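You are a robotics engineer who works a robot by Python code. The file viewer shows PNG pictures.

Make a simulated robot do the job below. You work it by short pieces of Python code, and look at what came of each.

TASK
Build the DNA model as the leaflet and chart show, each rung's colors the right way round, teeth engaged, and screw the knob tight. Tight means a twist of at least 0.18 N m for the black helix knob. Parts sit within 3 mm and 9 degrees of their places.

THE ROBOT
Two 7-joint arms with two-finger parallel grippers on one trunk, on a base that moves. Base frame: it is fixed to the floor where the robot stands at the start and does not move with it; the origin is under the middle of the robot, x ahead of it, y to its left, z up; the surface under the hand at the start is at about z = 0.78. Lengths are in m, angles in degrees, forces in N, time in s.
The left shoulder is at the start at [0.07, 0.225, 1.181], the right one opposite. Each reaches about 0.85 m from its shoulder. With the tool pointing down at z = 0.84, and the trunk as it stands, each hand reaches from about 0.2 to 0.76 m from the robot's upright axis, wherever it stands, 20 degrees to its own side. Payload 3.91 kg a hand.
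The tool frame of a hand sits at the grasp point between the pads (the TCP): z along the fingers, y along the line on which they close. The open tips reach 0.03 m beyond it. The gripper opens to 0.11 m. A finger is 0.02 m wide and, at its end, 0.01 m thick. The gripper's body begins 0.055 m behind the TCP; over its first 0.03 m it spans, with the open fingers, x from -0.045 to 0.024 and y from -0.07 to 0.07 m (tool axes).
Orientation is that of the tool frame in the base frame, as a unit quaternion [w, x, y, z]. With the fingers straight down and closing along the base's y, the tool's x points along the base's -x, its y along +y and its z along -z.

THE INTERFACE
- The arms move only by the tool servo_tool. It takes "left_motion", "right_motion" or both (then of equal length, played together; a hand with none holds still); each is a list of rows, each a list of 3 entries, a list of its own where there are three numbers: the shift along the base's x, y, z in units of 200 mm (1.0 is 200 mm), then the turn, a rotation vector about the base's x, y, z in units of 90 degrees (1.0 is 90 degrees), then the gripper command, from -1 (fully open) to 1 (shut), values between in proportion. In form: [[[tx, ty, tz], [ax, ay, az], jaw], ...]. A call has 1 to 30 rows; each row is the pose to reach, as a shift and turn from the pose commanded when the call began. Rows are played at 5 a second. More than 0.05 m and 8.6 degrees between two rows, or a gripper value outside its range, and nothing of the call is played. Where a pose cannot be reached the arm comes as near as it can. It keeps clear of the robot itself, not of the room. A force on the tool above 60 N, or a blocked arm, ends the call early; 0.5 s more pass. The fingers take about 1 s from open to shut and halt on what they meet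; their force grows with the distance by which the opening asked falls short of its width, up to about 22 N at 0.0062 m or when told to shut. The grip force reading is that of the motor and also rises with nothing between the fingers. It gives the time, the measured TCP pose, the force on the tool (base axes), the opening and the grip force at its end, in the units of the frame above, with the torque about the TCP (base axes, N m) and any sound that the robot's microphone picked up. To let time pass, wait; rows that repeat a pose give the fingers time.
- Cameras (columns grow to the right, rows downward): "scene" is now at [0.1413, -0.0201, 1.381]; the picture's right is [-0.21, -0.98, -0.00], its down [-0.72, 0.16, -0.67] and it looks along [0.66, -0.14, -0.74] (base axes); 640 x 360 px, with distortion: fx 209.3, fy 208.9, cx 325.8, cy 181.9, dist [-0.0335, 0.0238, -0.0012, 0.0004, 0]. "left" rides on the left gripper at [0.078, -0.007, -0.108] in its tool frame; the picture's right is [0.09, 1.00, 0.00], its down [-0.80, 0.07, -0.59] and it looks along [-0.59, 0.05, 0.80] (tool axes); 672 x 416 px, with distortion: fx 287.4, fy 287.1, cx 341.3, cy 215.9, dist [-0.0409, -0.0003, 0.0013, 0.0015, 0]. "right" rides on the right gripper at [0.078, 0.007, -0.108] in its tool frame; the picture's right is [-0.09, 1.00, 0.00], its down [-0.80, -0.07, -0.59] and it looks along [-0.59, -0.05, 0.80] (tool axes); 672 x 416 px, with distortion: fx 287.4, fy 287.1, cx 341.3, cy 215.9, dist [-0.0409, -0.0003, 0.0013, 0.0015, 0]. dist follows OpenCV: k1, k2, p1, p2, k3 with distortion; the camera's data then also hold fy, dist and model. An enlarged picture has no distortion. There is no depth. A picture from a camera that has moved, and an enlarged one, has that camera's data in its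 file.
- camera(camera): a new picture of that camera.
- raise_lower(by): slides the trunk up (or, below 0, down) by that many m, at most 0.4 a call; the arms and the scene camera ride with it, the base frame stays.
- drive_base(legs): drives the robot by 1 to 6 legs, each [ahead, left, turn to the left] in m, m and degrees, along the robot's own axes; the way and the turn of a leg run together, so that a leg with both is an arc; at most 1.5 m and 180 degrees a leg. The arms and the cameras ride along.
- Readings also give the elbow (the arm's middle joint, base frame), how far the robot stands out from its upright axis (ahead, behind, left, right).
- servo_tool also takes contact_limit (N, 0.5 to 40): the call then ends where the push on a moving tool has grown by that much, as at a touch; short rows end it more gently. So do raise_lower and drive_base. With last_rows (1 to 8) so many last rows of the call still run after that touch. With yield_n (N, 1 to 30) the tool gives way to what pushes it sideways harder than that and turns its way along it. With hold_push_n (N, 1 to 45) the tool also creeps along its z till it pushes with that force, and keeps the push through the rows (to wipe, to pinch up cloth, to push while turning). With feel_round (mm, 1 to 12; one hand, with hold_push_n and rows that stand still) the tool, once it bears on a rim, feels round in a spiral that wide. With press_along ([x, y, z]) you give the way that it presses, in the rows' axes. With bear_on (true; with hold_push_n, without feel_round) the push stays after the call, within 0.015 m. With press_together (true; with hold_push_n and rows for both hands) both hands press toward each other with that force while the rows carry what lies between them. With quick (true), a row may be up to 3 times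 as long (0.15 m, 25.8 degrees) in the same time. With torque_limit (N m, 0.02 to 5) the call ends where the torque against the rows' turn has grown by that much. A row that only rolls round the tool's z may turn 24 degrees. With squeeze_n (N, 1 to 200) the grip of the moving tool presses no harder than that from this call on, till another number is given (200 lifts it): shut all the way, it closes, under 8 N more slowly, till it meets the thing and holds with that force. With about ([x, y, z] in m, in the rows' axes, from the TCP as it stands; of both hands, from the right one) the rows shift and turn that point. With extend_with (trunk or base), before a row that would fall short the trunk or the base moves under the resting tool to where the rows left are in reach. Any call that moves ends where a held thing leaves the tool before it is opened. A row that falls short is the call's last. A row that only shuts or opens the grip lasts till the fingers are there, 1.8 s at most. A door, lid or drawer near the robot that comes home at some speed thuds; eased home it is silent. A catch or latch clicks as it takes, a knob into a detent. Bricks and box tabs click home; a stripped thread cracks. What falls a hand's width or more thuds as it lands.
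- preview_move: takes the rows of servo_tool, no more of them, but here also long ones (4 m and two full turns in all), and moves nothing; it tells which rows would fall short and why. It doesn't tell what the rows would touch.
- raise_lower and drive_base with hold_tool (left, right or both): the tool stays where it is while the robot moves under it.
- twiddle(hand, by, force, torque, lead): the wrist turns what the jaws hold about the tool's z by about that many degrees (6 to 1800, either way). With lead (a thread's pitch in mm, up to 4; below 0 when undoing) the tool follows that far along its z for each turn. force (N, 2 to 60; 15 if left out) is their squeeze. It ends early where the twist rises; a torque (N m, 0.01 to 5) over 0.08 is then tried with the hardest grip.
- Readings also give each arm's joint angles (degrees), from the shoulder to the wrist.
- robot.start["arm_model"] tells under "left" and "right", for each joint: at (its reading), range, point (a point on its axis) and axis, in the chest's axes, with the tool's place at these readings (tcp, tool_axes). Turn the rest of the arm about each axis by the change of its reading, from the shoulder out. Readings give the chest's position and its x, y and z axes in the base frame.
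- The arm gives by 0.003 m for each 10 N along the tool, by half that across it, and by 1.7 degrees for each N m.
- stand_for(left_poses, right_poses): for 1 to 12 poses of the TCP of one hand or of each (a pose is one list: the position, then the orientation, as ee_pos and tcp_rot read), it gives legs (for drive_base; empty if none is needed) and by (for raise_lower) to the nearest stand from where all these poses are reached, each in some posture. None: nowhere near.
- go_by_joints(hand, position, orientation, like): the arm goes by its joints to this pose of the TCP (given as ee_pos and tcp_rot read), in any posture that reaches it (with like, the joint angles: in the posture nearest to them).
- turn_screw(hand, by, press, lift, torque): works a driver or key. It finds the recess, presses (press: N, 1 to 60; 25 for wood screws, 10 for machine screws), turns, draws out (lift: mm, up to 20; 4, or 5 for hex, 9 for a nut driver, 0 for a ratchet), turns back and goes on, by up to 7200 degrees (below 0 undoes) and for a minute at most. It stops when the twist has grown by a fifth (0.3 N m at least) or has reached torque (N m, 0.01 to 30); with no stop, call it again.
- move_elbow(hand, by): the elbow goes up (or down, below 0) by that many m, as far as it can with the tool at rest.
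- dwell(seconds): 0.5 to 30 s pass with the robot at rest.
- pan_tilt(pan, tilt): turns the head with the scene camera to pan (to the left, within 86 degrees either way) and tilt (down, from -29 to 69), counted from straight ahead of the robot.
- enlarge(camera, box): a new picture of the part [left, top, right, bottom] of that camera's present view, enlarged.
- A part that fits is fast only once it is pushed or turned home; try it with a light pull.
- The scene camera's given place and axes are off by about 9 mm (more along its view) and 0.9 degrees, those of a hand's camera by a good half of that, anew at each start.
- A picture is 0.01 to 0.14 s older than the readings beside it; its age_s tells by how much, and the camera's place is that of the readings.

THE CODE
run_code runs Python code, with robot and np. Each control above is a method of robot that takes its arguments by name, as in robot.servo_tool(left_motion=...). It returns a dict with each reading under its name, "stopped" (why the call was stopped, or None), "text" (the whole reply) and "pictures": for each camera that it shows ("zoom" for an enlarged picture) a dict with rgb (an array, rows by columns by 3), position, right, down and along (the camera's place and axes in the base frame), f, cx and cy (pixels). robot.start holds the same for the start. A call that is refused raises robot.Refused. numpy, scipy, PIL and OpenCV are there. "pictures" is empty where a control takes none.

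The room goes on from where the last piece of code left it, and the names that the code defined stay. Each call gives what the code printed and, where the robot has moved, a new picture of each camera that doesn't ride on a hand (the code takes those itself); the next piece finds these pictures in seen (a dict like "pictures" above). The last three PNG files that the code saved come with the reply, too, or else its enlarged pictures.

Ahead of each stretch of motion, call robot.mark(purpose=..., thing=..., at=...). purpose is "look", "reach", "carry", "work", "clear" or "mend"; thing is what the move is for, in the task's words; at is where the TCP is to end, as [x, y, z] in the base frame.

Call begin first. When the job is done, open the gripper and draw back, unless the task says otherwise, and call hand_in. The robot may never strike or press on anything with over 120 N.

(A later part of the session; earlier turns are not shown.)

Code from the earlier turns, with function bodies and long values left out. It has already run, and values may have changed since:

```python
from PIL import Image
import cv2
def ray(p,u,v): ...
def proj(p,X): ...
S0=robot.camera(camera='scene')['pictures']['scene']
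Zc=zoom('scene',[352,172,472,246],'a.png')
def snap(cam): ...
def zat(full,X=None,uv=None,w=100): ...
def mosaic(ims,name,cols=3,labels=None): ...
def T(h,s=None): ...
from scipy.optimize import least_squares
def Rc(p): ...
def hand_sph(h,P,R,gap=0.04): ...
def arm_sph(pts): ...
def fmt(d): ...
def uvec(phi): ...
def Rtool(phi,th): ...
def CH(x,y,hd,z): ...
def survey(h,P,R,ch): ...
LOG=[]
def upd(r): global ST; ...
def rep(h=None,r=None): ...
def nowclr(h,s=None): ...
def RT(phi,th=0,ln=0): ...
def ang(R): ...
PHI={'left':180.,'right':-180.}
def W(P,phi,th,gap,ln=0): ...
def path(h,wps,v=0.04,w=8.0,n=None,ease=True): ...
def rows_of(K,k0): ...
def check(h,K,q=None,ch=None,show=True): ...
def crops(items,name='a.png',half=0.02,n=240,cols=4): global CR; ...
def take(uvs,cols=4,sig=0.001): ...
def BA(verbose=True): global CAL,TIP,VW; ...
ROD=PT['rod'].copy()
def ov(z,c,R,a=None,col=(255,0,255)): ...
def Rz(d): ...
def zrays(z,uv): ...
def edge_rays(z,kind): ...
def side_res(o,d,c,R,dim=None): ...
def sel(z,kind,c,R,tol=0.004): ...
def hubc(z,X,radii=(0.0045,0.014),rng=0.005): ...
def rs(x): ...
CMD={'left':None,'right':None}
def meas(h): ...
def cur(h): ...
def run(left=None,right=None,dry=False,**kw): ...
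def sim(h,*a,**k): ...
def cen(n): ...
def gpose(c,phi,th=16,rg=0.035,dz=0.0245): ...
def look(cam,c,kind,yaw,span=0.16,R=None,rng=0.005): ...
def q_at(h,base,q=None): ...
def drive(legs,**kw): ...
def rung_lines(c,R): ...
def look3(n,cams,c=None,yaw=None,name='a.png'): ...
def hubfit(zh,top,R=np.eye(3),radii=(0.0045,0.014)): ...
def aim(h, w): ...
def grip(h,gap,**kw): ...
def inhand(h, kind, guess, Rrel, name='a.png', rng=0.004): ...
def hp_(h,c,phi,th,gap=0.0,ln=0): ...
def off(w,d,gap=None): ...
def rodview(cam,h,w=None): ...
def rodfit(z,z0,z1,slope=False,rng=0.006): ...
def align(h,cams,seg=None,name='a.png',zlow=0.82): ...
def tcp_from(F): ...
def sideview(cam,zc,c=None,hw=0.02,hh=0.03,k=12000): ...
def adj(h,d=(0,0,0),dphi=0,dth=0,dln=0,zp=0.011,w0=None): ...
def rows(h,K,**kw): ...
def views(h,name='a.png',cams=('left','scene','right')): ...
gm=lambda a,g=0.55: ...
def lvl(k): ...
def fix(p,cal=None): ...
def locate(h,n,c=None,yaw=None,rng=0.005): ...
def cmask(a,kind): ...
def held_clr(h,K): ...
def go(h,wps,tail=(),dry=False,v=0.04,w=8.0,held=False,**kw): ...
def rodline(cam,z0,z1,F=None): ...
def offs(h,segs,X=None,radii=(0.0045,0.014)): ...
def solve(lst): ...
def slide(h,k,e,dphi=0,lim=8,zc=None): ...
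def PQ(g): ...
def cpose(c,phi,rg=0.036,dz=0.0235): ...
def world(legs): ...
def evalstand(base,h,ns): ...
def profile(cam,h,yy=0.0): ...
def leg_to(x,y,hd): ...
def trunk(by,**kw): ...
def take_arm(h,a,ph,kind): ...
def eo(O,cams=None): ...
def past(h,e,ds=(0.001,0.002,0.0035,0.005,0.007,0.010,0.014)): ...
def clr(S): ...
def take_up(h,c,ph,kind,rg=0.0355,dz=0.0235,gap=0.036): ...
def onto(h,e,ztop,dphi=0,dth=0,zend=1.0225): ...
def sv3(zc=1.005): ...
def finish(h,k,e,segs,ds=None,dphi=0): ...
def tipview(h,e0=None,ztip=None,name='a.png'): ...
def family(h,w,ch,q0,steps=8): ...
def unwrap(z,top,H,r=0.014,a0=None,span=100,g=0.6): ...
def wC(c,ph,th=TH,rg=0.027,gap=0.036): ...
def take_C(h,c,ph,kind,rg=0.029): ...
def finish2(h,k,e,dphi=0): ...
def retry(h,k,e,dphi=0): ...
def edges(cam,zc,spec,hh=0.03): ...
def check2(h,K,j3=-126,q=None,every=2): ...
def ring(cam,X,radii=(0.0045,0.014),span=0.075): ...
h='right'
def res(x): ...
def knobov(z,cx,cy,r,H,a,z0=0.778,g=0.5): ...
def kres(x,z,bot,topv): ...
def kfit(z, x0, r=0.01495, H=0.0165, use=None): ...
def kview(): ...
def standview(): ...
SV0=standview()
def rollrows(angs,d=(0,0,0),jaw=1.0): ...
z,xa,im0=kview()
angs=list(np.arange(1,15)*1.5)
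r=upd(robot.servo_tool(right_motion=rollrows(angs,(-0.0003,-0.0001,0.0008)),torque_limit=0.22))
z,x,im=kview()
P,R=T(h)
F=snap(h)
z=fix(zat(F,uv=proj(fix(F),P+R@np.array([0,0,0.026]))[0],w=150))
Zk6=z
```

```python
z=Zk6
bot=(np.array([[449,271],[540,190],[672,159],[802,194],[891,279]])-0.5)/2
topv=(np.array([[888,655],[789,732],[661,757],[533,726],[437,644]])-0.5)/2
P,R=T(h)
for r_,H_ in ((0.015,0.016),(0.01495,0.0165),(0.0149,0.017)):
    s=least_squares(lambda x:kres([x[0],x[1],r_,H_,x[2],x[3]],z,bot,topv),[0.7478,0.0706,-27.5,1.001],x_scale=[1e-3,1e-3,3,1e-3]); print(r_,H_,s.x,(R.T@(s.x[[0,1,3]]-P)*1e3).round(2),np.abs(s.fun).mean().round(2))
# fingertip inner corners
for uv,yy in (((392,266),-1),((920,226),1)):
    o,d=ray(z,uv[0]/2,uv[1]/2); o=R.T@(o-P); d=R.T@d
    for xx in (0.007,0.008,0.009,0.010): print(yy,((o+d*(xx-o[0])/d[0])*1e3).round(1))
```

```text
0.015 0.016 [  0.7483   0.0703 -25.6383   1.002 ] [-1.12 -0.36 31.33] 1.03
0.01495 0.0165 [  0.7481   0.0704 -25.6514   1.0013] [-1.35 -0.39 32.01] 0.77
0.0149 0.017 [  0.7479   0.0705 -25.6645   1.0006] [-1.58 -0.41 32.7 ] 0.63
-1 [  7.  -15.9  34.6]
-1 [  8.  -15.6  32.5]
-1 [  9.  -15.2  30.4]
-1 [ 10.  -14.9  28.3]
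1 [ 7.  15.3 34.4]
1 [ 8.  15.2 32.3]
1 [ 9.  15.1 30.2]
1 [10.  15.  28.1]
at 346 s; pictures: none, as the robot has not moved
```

```python
angs=list(np.arange(1,8)*2.0)
r=upd(robot.servo_tool(right_motion=rollrows(angs,(-0.0001,0.0002,0)),torque_limit=0.34)); CMD[h]=None; rep(h); print(r['text'][-250:])
P,R=T(h); B=P+R@np.array([-0.0013,-0.0004,0.032]); F=snap(h); z=fix(zat(F,uv=proj(fix(F),B+[0,0,0.006])[0],w=150))
ims=[]
for a in (-26,-34):
    x,im=kfit(z,[B[0],B[1],a,B[2]]); print(x); ims.append(im)
mosaic(ims+[SV0['rgb'],standview()['rgb']],'a.png',2)
```

```text
t 348.0 stopped stopped in row 4 (right hand): the torque grew by the amount asked; the commanded pose is now the measured one base [0.3233, -0.1772, 32.2] chest [0.3268, -0.172, 1.3847] {"right joints allow a turn about the tool's z of": [140.0, -230.0], 'stopped in row 4 (right hand)': 'the torque grew by the amount asked; the commanded pose is now the measured one'}
  right [0.7493, 0.07, 1.0333] [-24.96  -0.37  -0.62] F [-0.1, -0.7, -0.8] T [0.09, 0.02, -0.2] gap 0.0283 22.3 q [92.8, 9.7, -110.5, 80.7, -71.3, 5.7, 38.3] elb [0.7717, -0.1994, 1.3928] | rod:18 stack:40
8, -0.172, 1.3847]
chest axes: [[0.8488, 0.5287, -0.0047], [-0.5288, 0.8488, -0.0011], [0.0034, 0.0034, 1.0]]
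head pan, tilt: [-12.3, 47.5]
stopped in row 4 (right hand): the torque grew by the amount asked; the commanded pose is now the measured one
[  0.7481   0.0705 -28.5      1.0013]
[  0.7481   0.0706 -28.       1.0013]
at 348 s; pictures: scene, a.png
```

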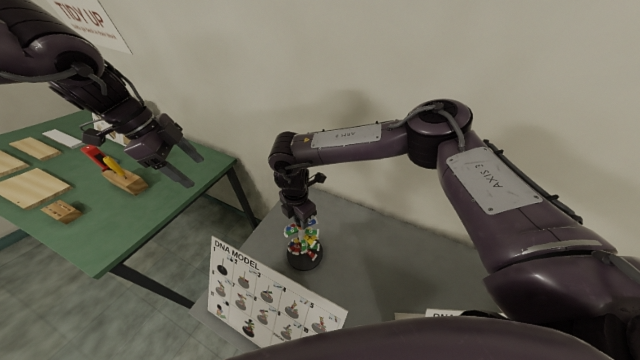

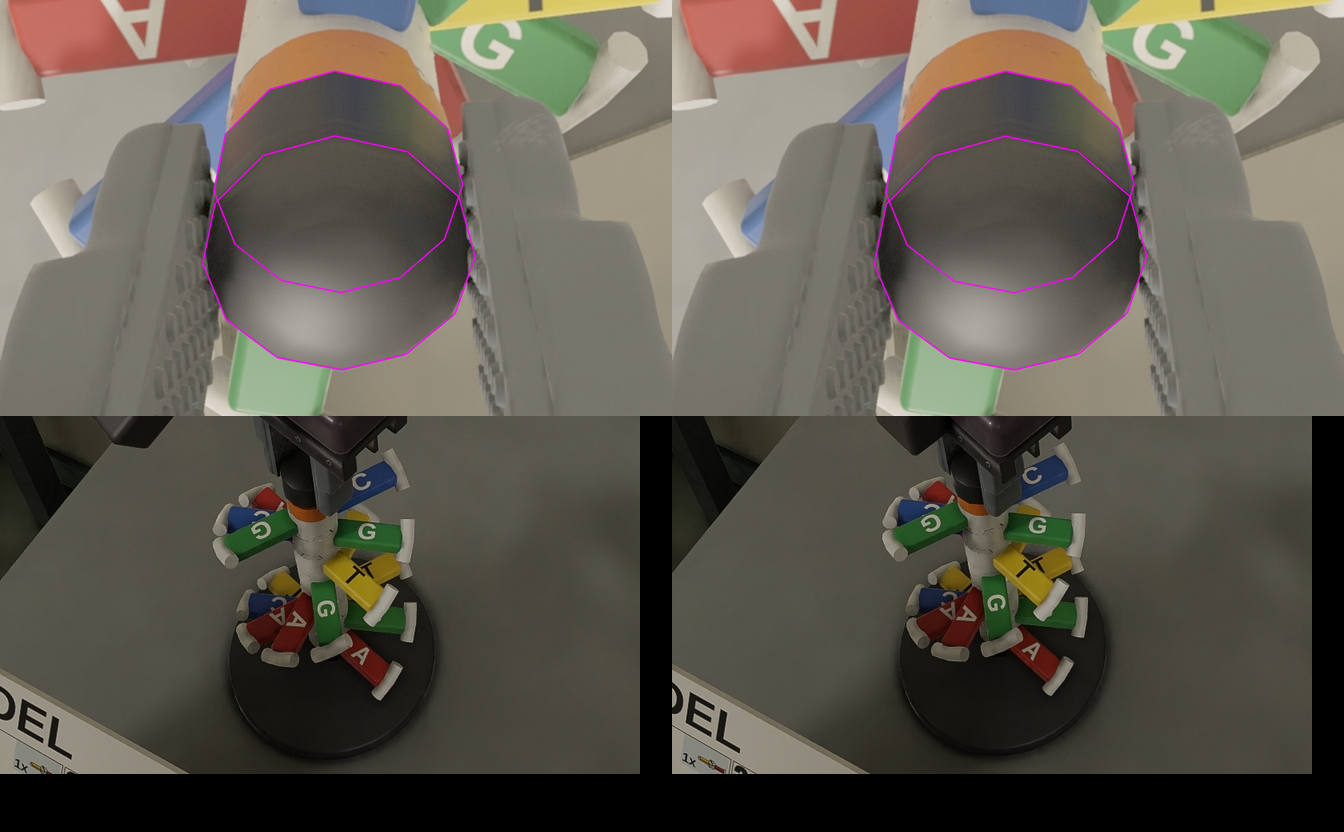

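```python
print({k for s in LOG[-20:] for k in s if k not in robot.start})
PHI[h]=-25; CMD[h]=None
robot.mark(purpose='clear',thing='black helix knob',at=[0.72,-0.08,1.16])
grip(h,0.07)
P,R=T(h); B=np.array([0.7481,0.0705,1.0013]); F=snap(h); z=fix(zat(F,uv=proj(fix(F),B+[0,0,0.006])[0],w=150)); x,im=kfit(z,[B[0],B[1],-28,B[2]]); print('knob after release',x)
c0=cur(h)
r=go(h,[off(c0,[0,0,0.045],0.08),W([0.72,-0.08,1.16],-25,0,0.09)])
Fl=snap('left'); zl=zat(Fl,uv=proj(fix(Fl),[*ROD[:2],0.92])[0],w=280)
Fs=snap('scene'); zs=zat(Fs,uv=proj(fix(Fs),[*ROD[:2],0.90])[0],w=110)
mosaic([im,zl['rgb'][::-1,::-1],gm(zs['rgb'],0.7),snap('right')['rgb']],'a.png',2)
mosaic([gm(sideview('left',zc)[0],0.7) for zc in (1.0,0.95,0.90)],'b.png',3)
```

```text
{'stopped in row 4 (right hand)', 'left_mean force', 'stopped in row 6 (right hand)', "right joints allow a turn about the tool's z of", 'strokes', 'fingers rolled', 'stopped in row 12 (right hand)', 'right_mean force'}
t 349.2 stopped None base [0.3233, -0.1772, 32.2] chest [0.3269, -0.1719, 1.3847] {'left_mean force': [0.03, -0.05, -0.32], 'right_mean force': [-0.22, -0.09, -0.44], "right joints allow a turn about the tool's z of": [140.0, -230.0]}
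  right [0.7494, 0.0704, 1.0336] [-24.83  -0.53  -0.82] F [-0.4, 0.0, 0.0] T [0.0, -0.04, 0.03] gap 0.0696 0.1 q [92.8, 9.6, -110.4, 80.5, -71.4, 5.8, 38.2] elb [0.7705, -0.1998, 1.3917] | rod:34 stack:49
knob after release [  0.7483   0.0704 -29.       1.0013]
right 8 rows; ikerr 0.0 rod:46 stack:65 qend [ 107.   40. -100.  122.  -84.   11.   48.] elb [ 0.7927 -0.3565  1.4511]
every row is in reach
t 351.3 stopped None base [0.3233, -0.1772, 32.2] chest [0.3261, -0.1737, 1.3844] {"right joints allow a turn about the tool's z of": [120.0, -230.0]}
  right [0.7191, -0.0815, 1.159] [-24.85   0.12   0.56] F [0.2, 0.9, -0.5] T [-0.04, -0.01, -0.01] gap 0.0886 0.0 q [121.0, 37.5, -116.3, 124.6, -70.5, 15.7, 51.2] elb [0.7715, -0.357, 1.5069] | 
  meas-cmd [-0.9  -1.5  -1.    0.15  0.12  0.56]
at 351 s; pictures: scene, a.png, b.png
```

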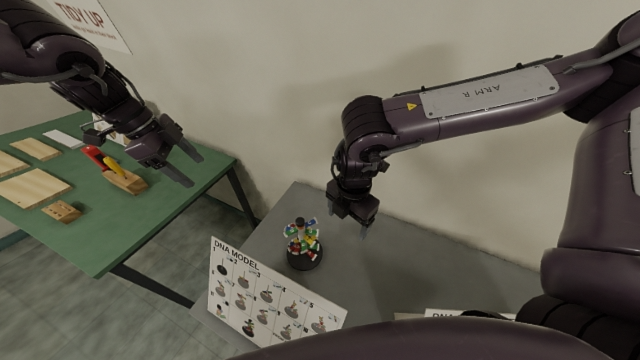

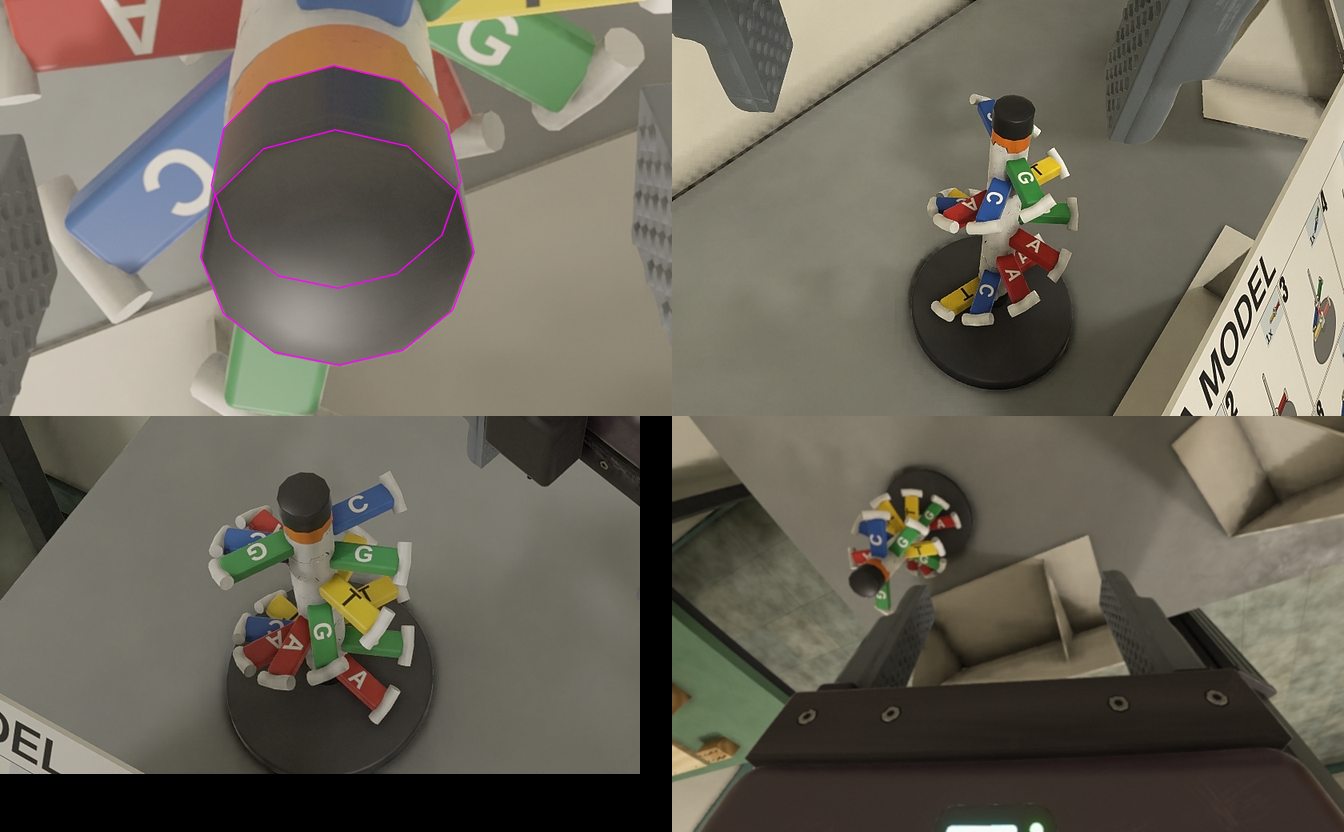

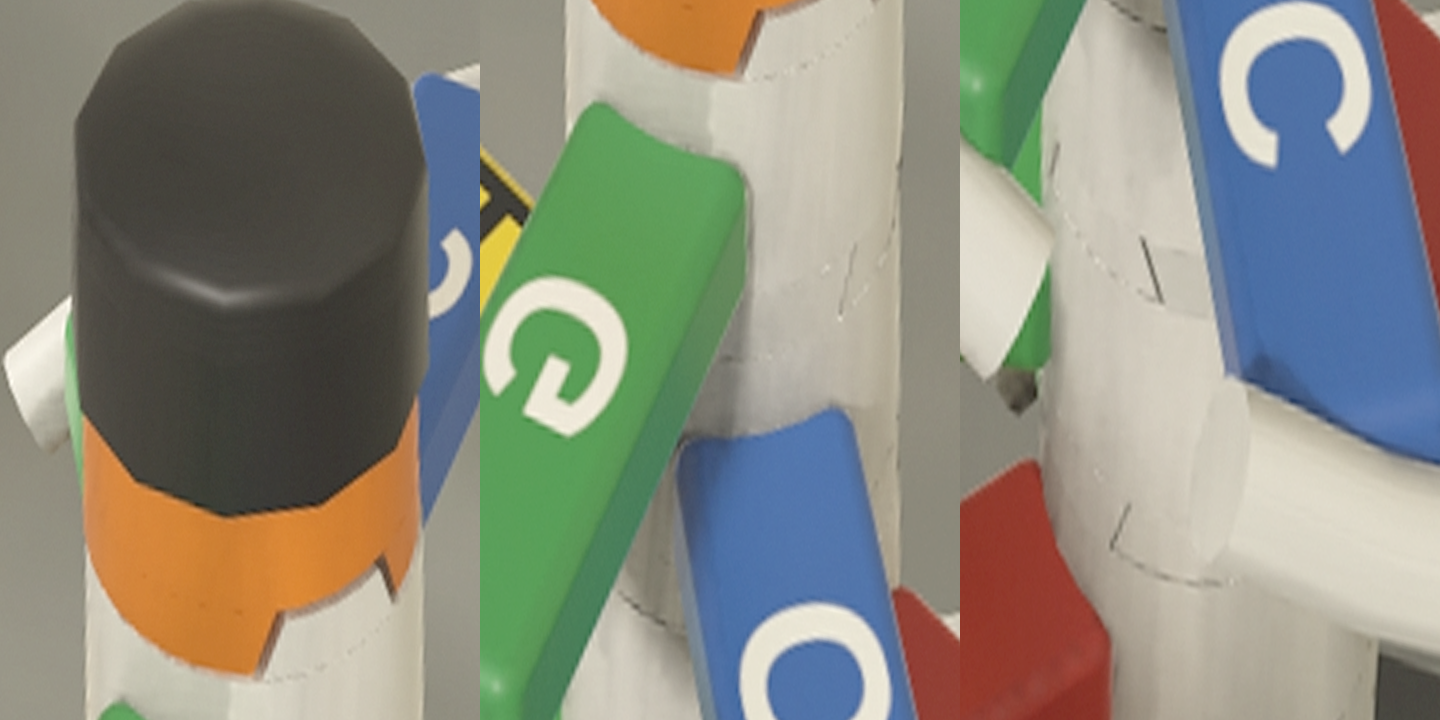

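```python
Fs=snap('scene'); z1=zat(Fs,uv=(250,327),w=56); z2_=zat(Fs,uv=(275,305),w=170)
mosaic([Zc['rgb'],gm(z1['rgb'],0.7),gm(z2_['rgb'],0.7),S0['rgb']],'a.png',2)
rep()
```

```text
t 351.3 stopped None base [0.3233, -0.1772, 32.2] chest [0.3261, -0.1737, 1.3844] {"right joints allow a turn about the tool's z of": [120.0, -230.0]}
  left [0.6648, 0.3018, 1.2591] [118.14  19.15  -0.07] F [0.0, 0.1, -0.3] T [0.03, 0.02, 0.01] gap 0.0762 0.1 q [128.7, 41.9, -126.4, 86.1, -69.3, 43.4, 41.4] elb [0.3234, 0.3121, 1.5258] | 
  right [0.7191, -0.0815, 1.159] [-24.85   0.12   0.56] F [0.2, 0.9, -0.5] T [-0.04, -0.01, -0.01] gap 0.0886 0.0 q [121.0, 37.5, -116.3, 124.6, -70.5, 15.7, 51.2] elb [0.7715, -0.357, 1.5069] |
at 351 s; pictures: a.png
```

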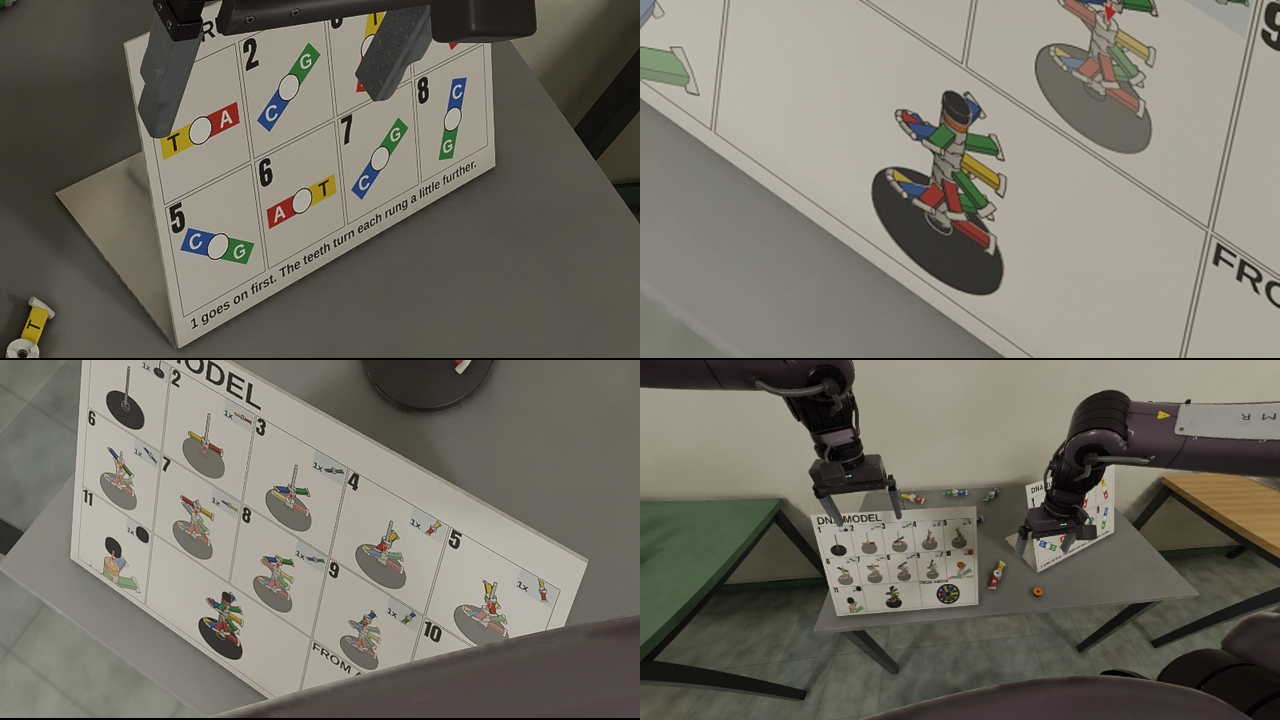

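Request:
hand_in()

```text
Handed in.
```

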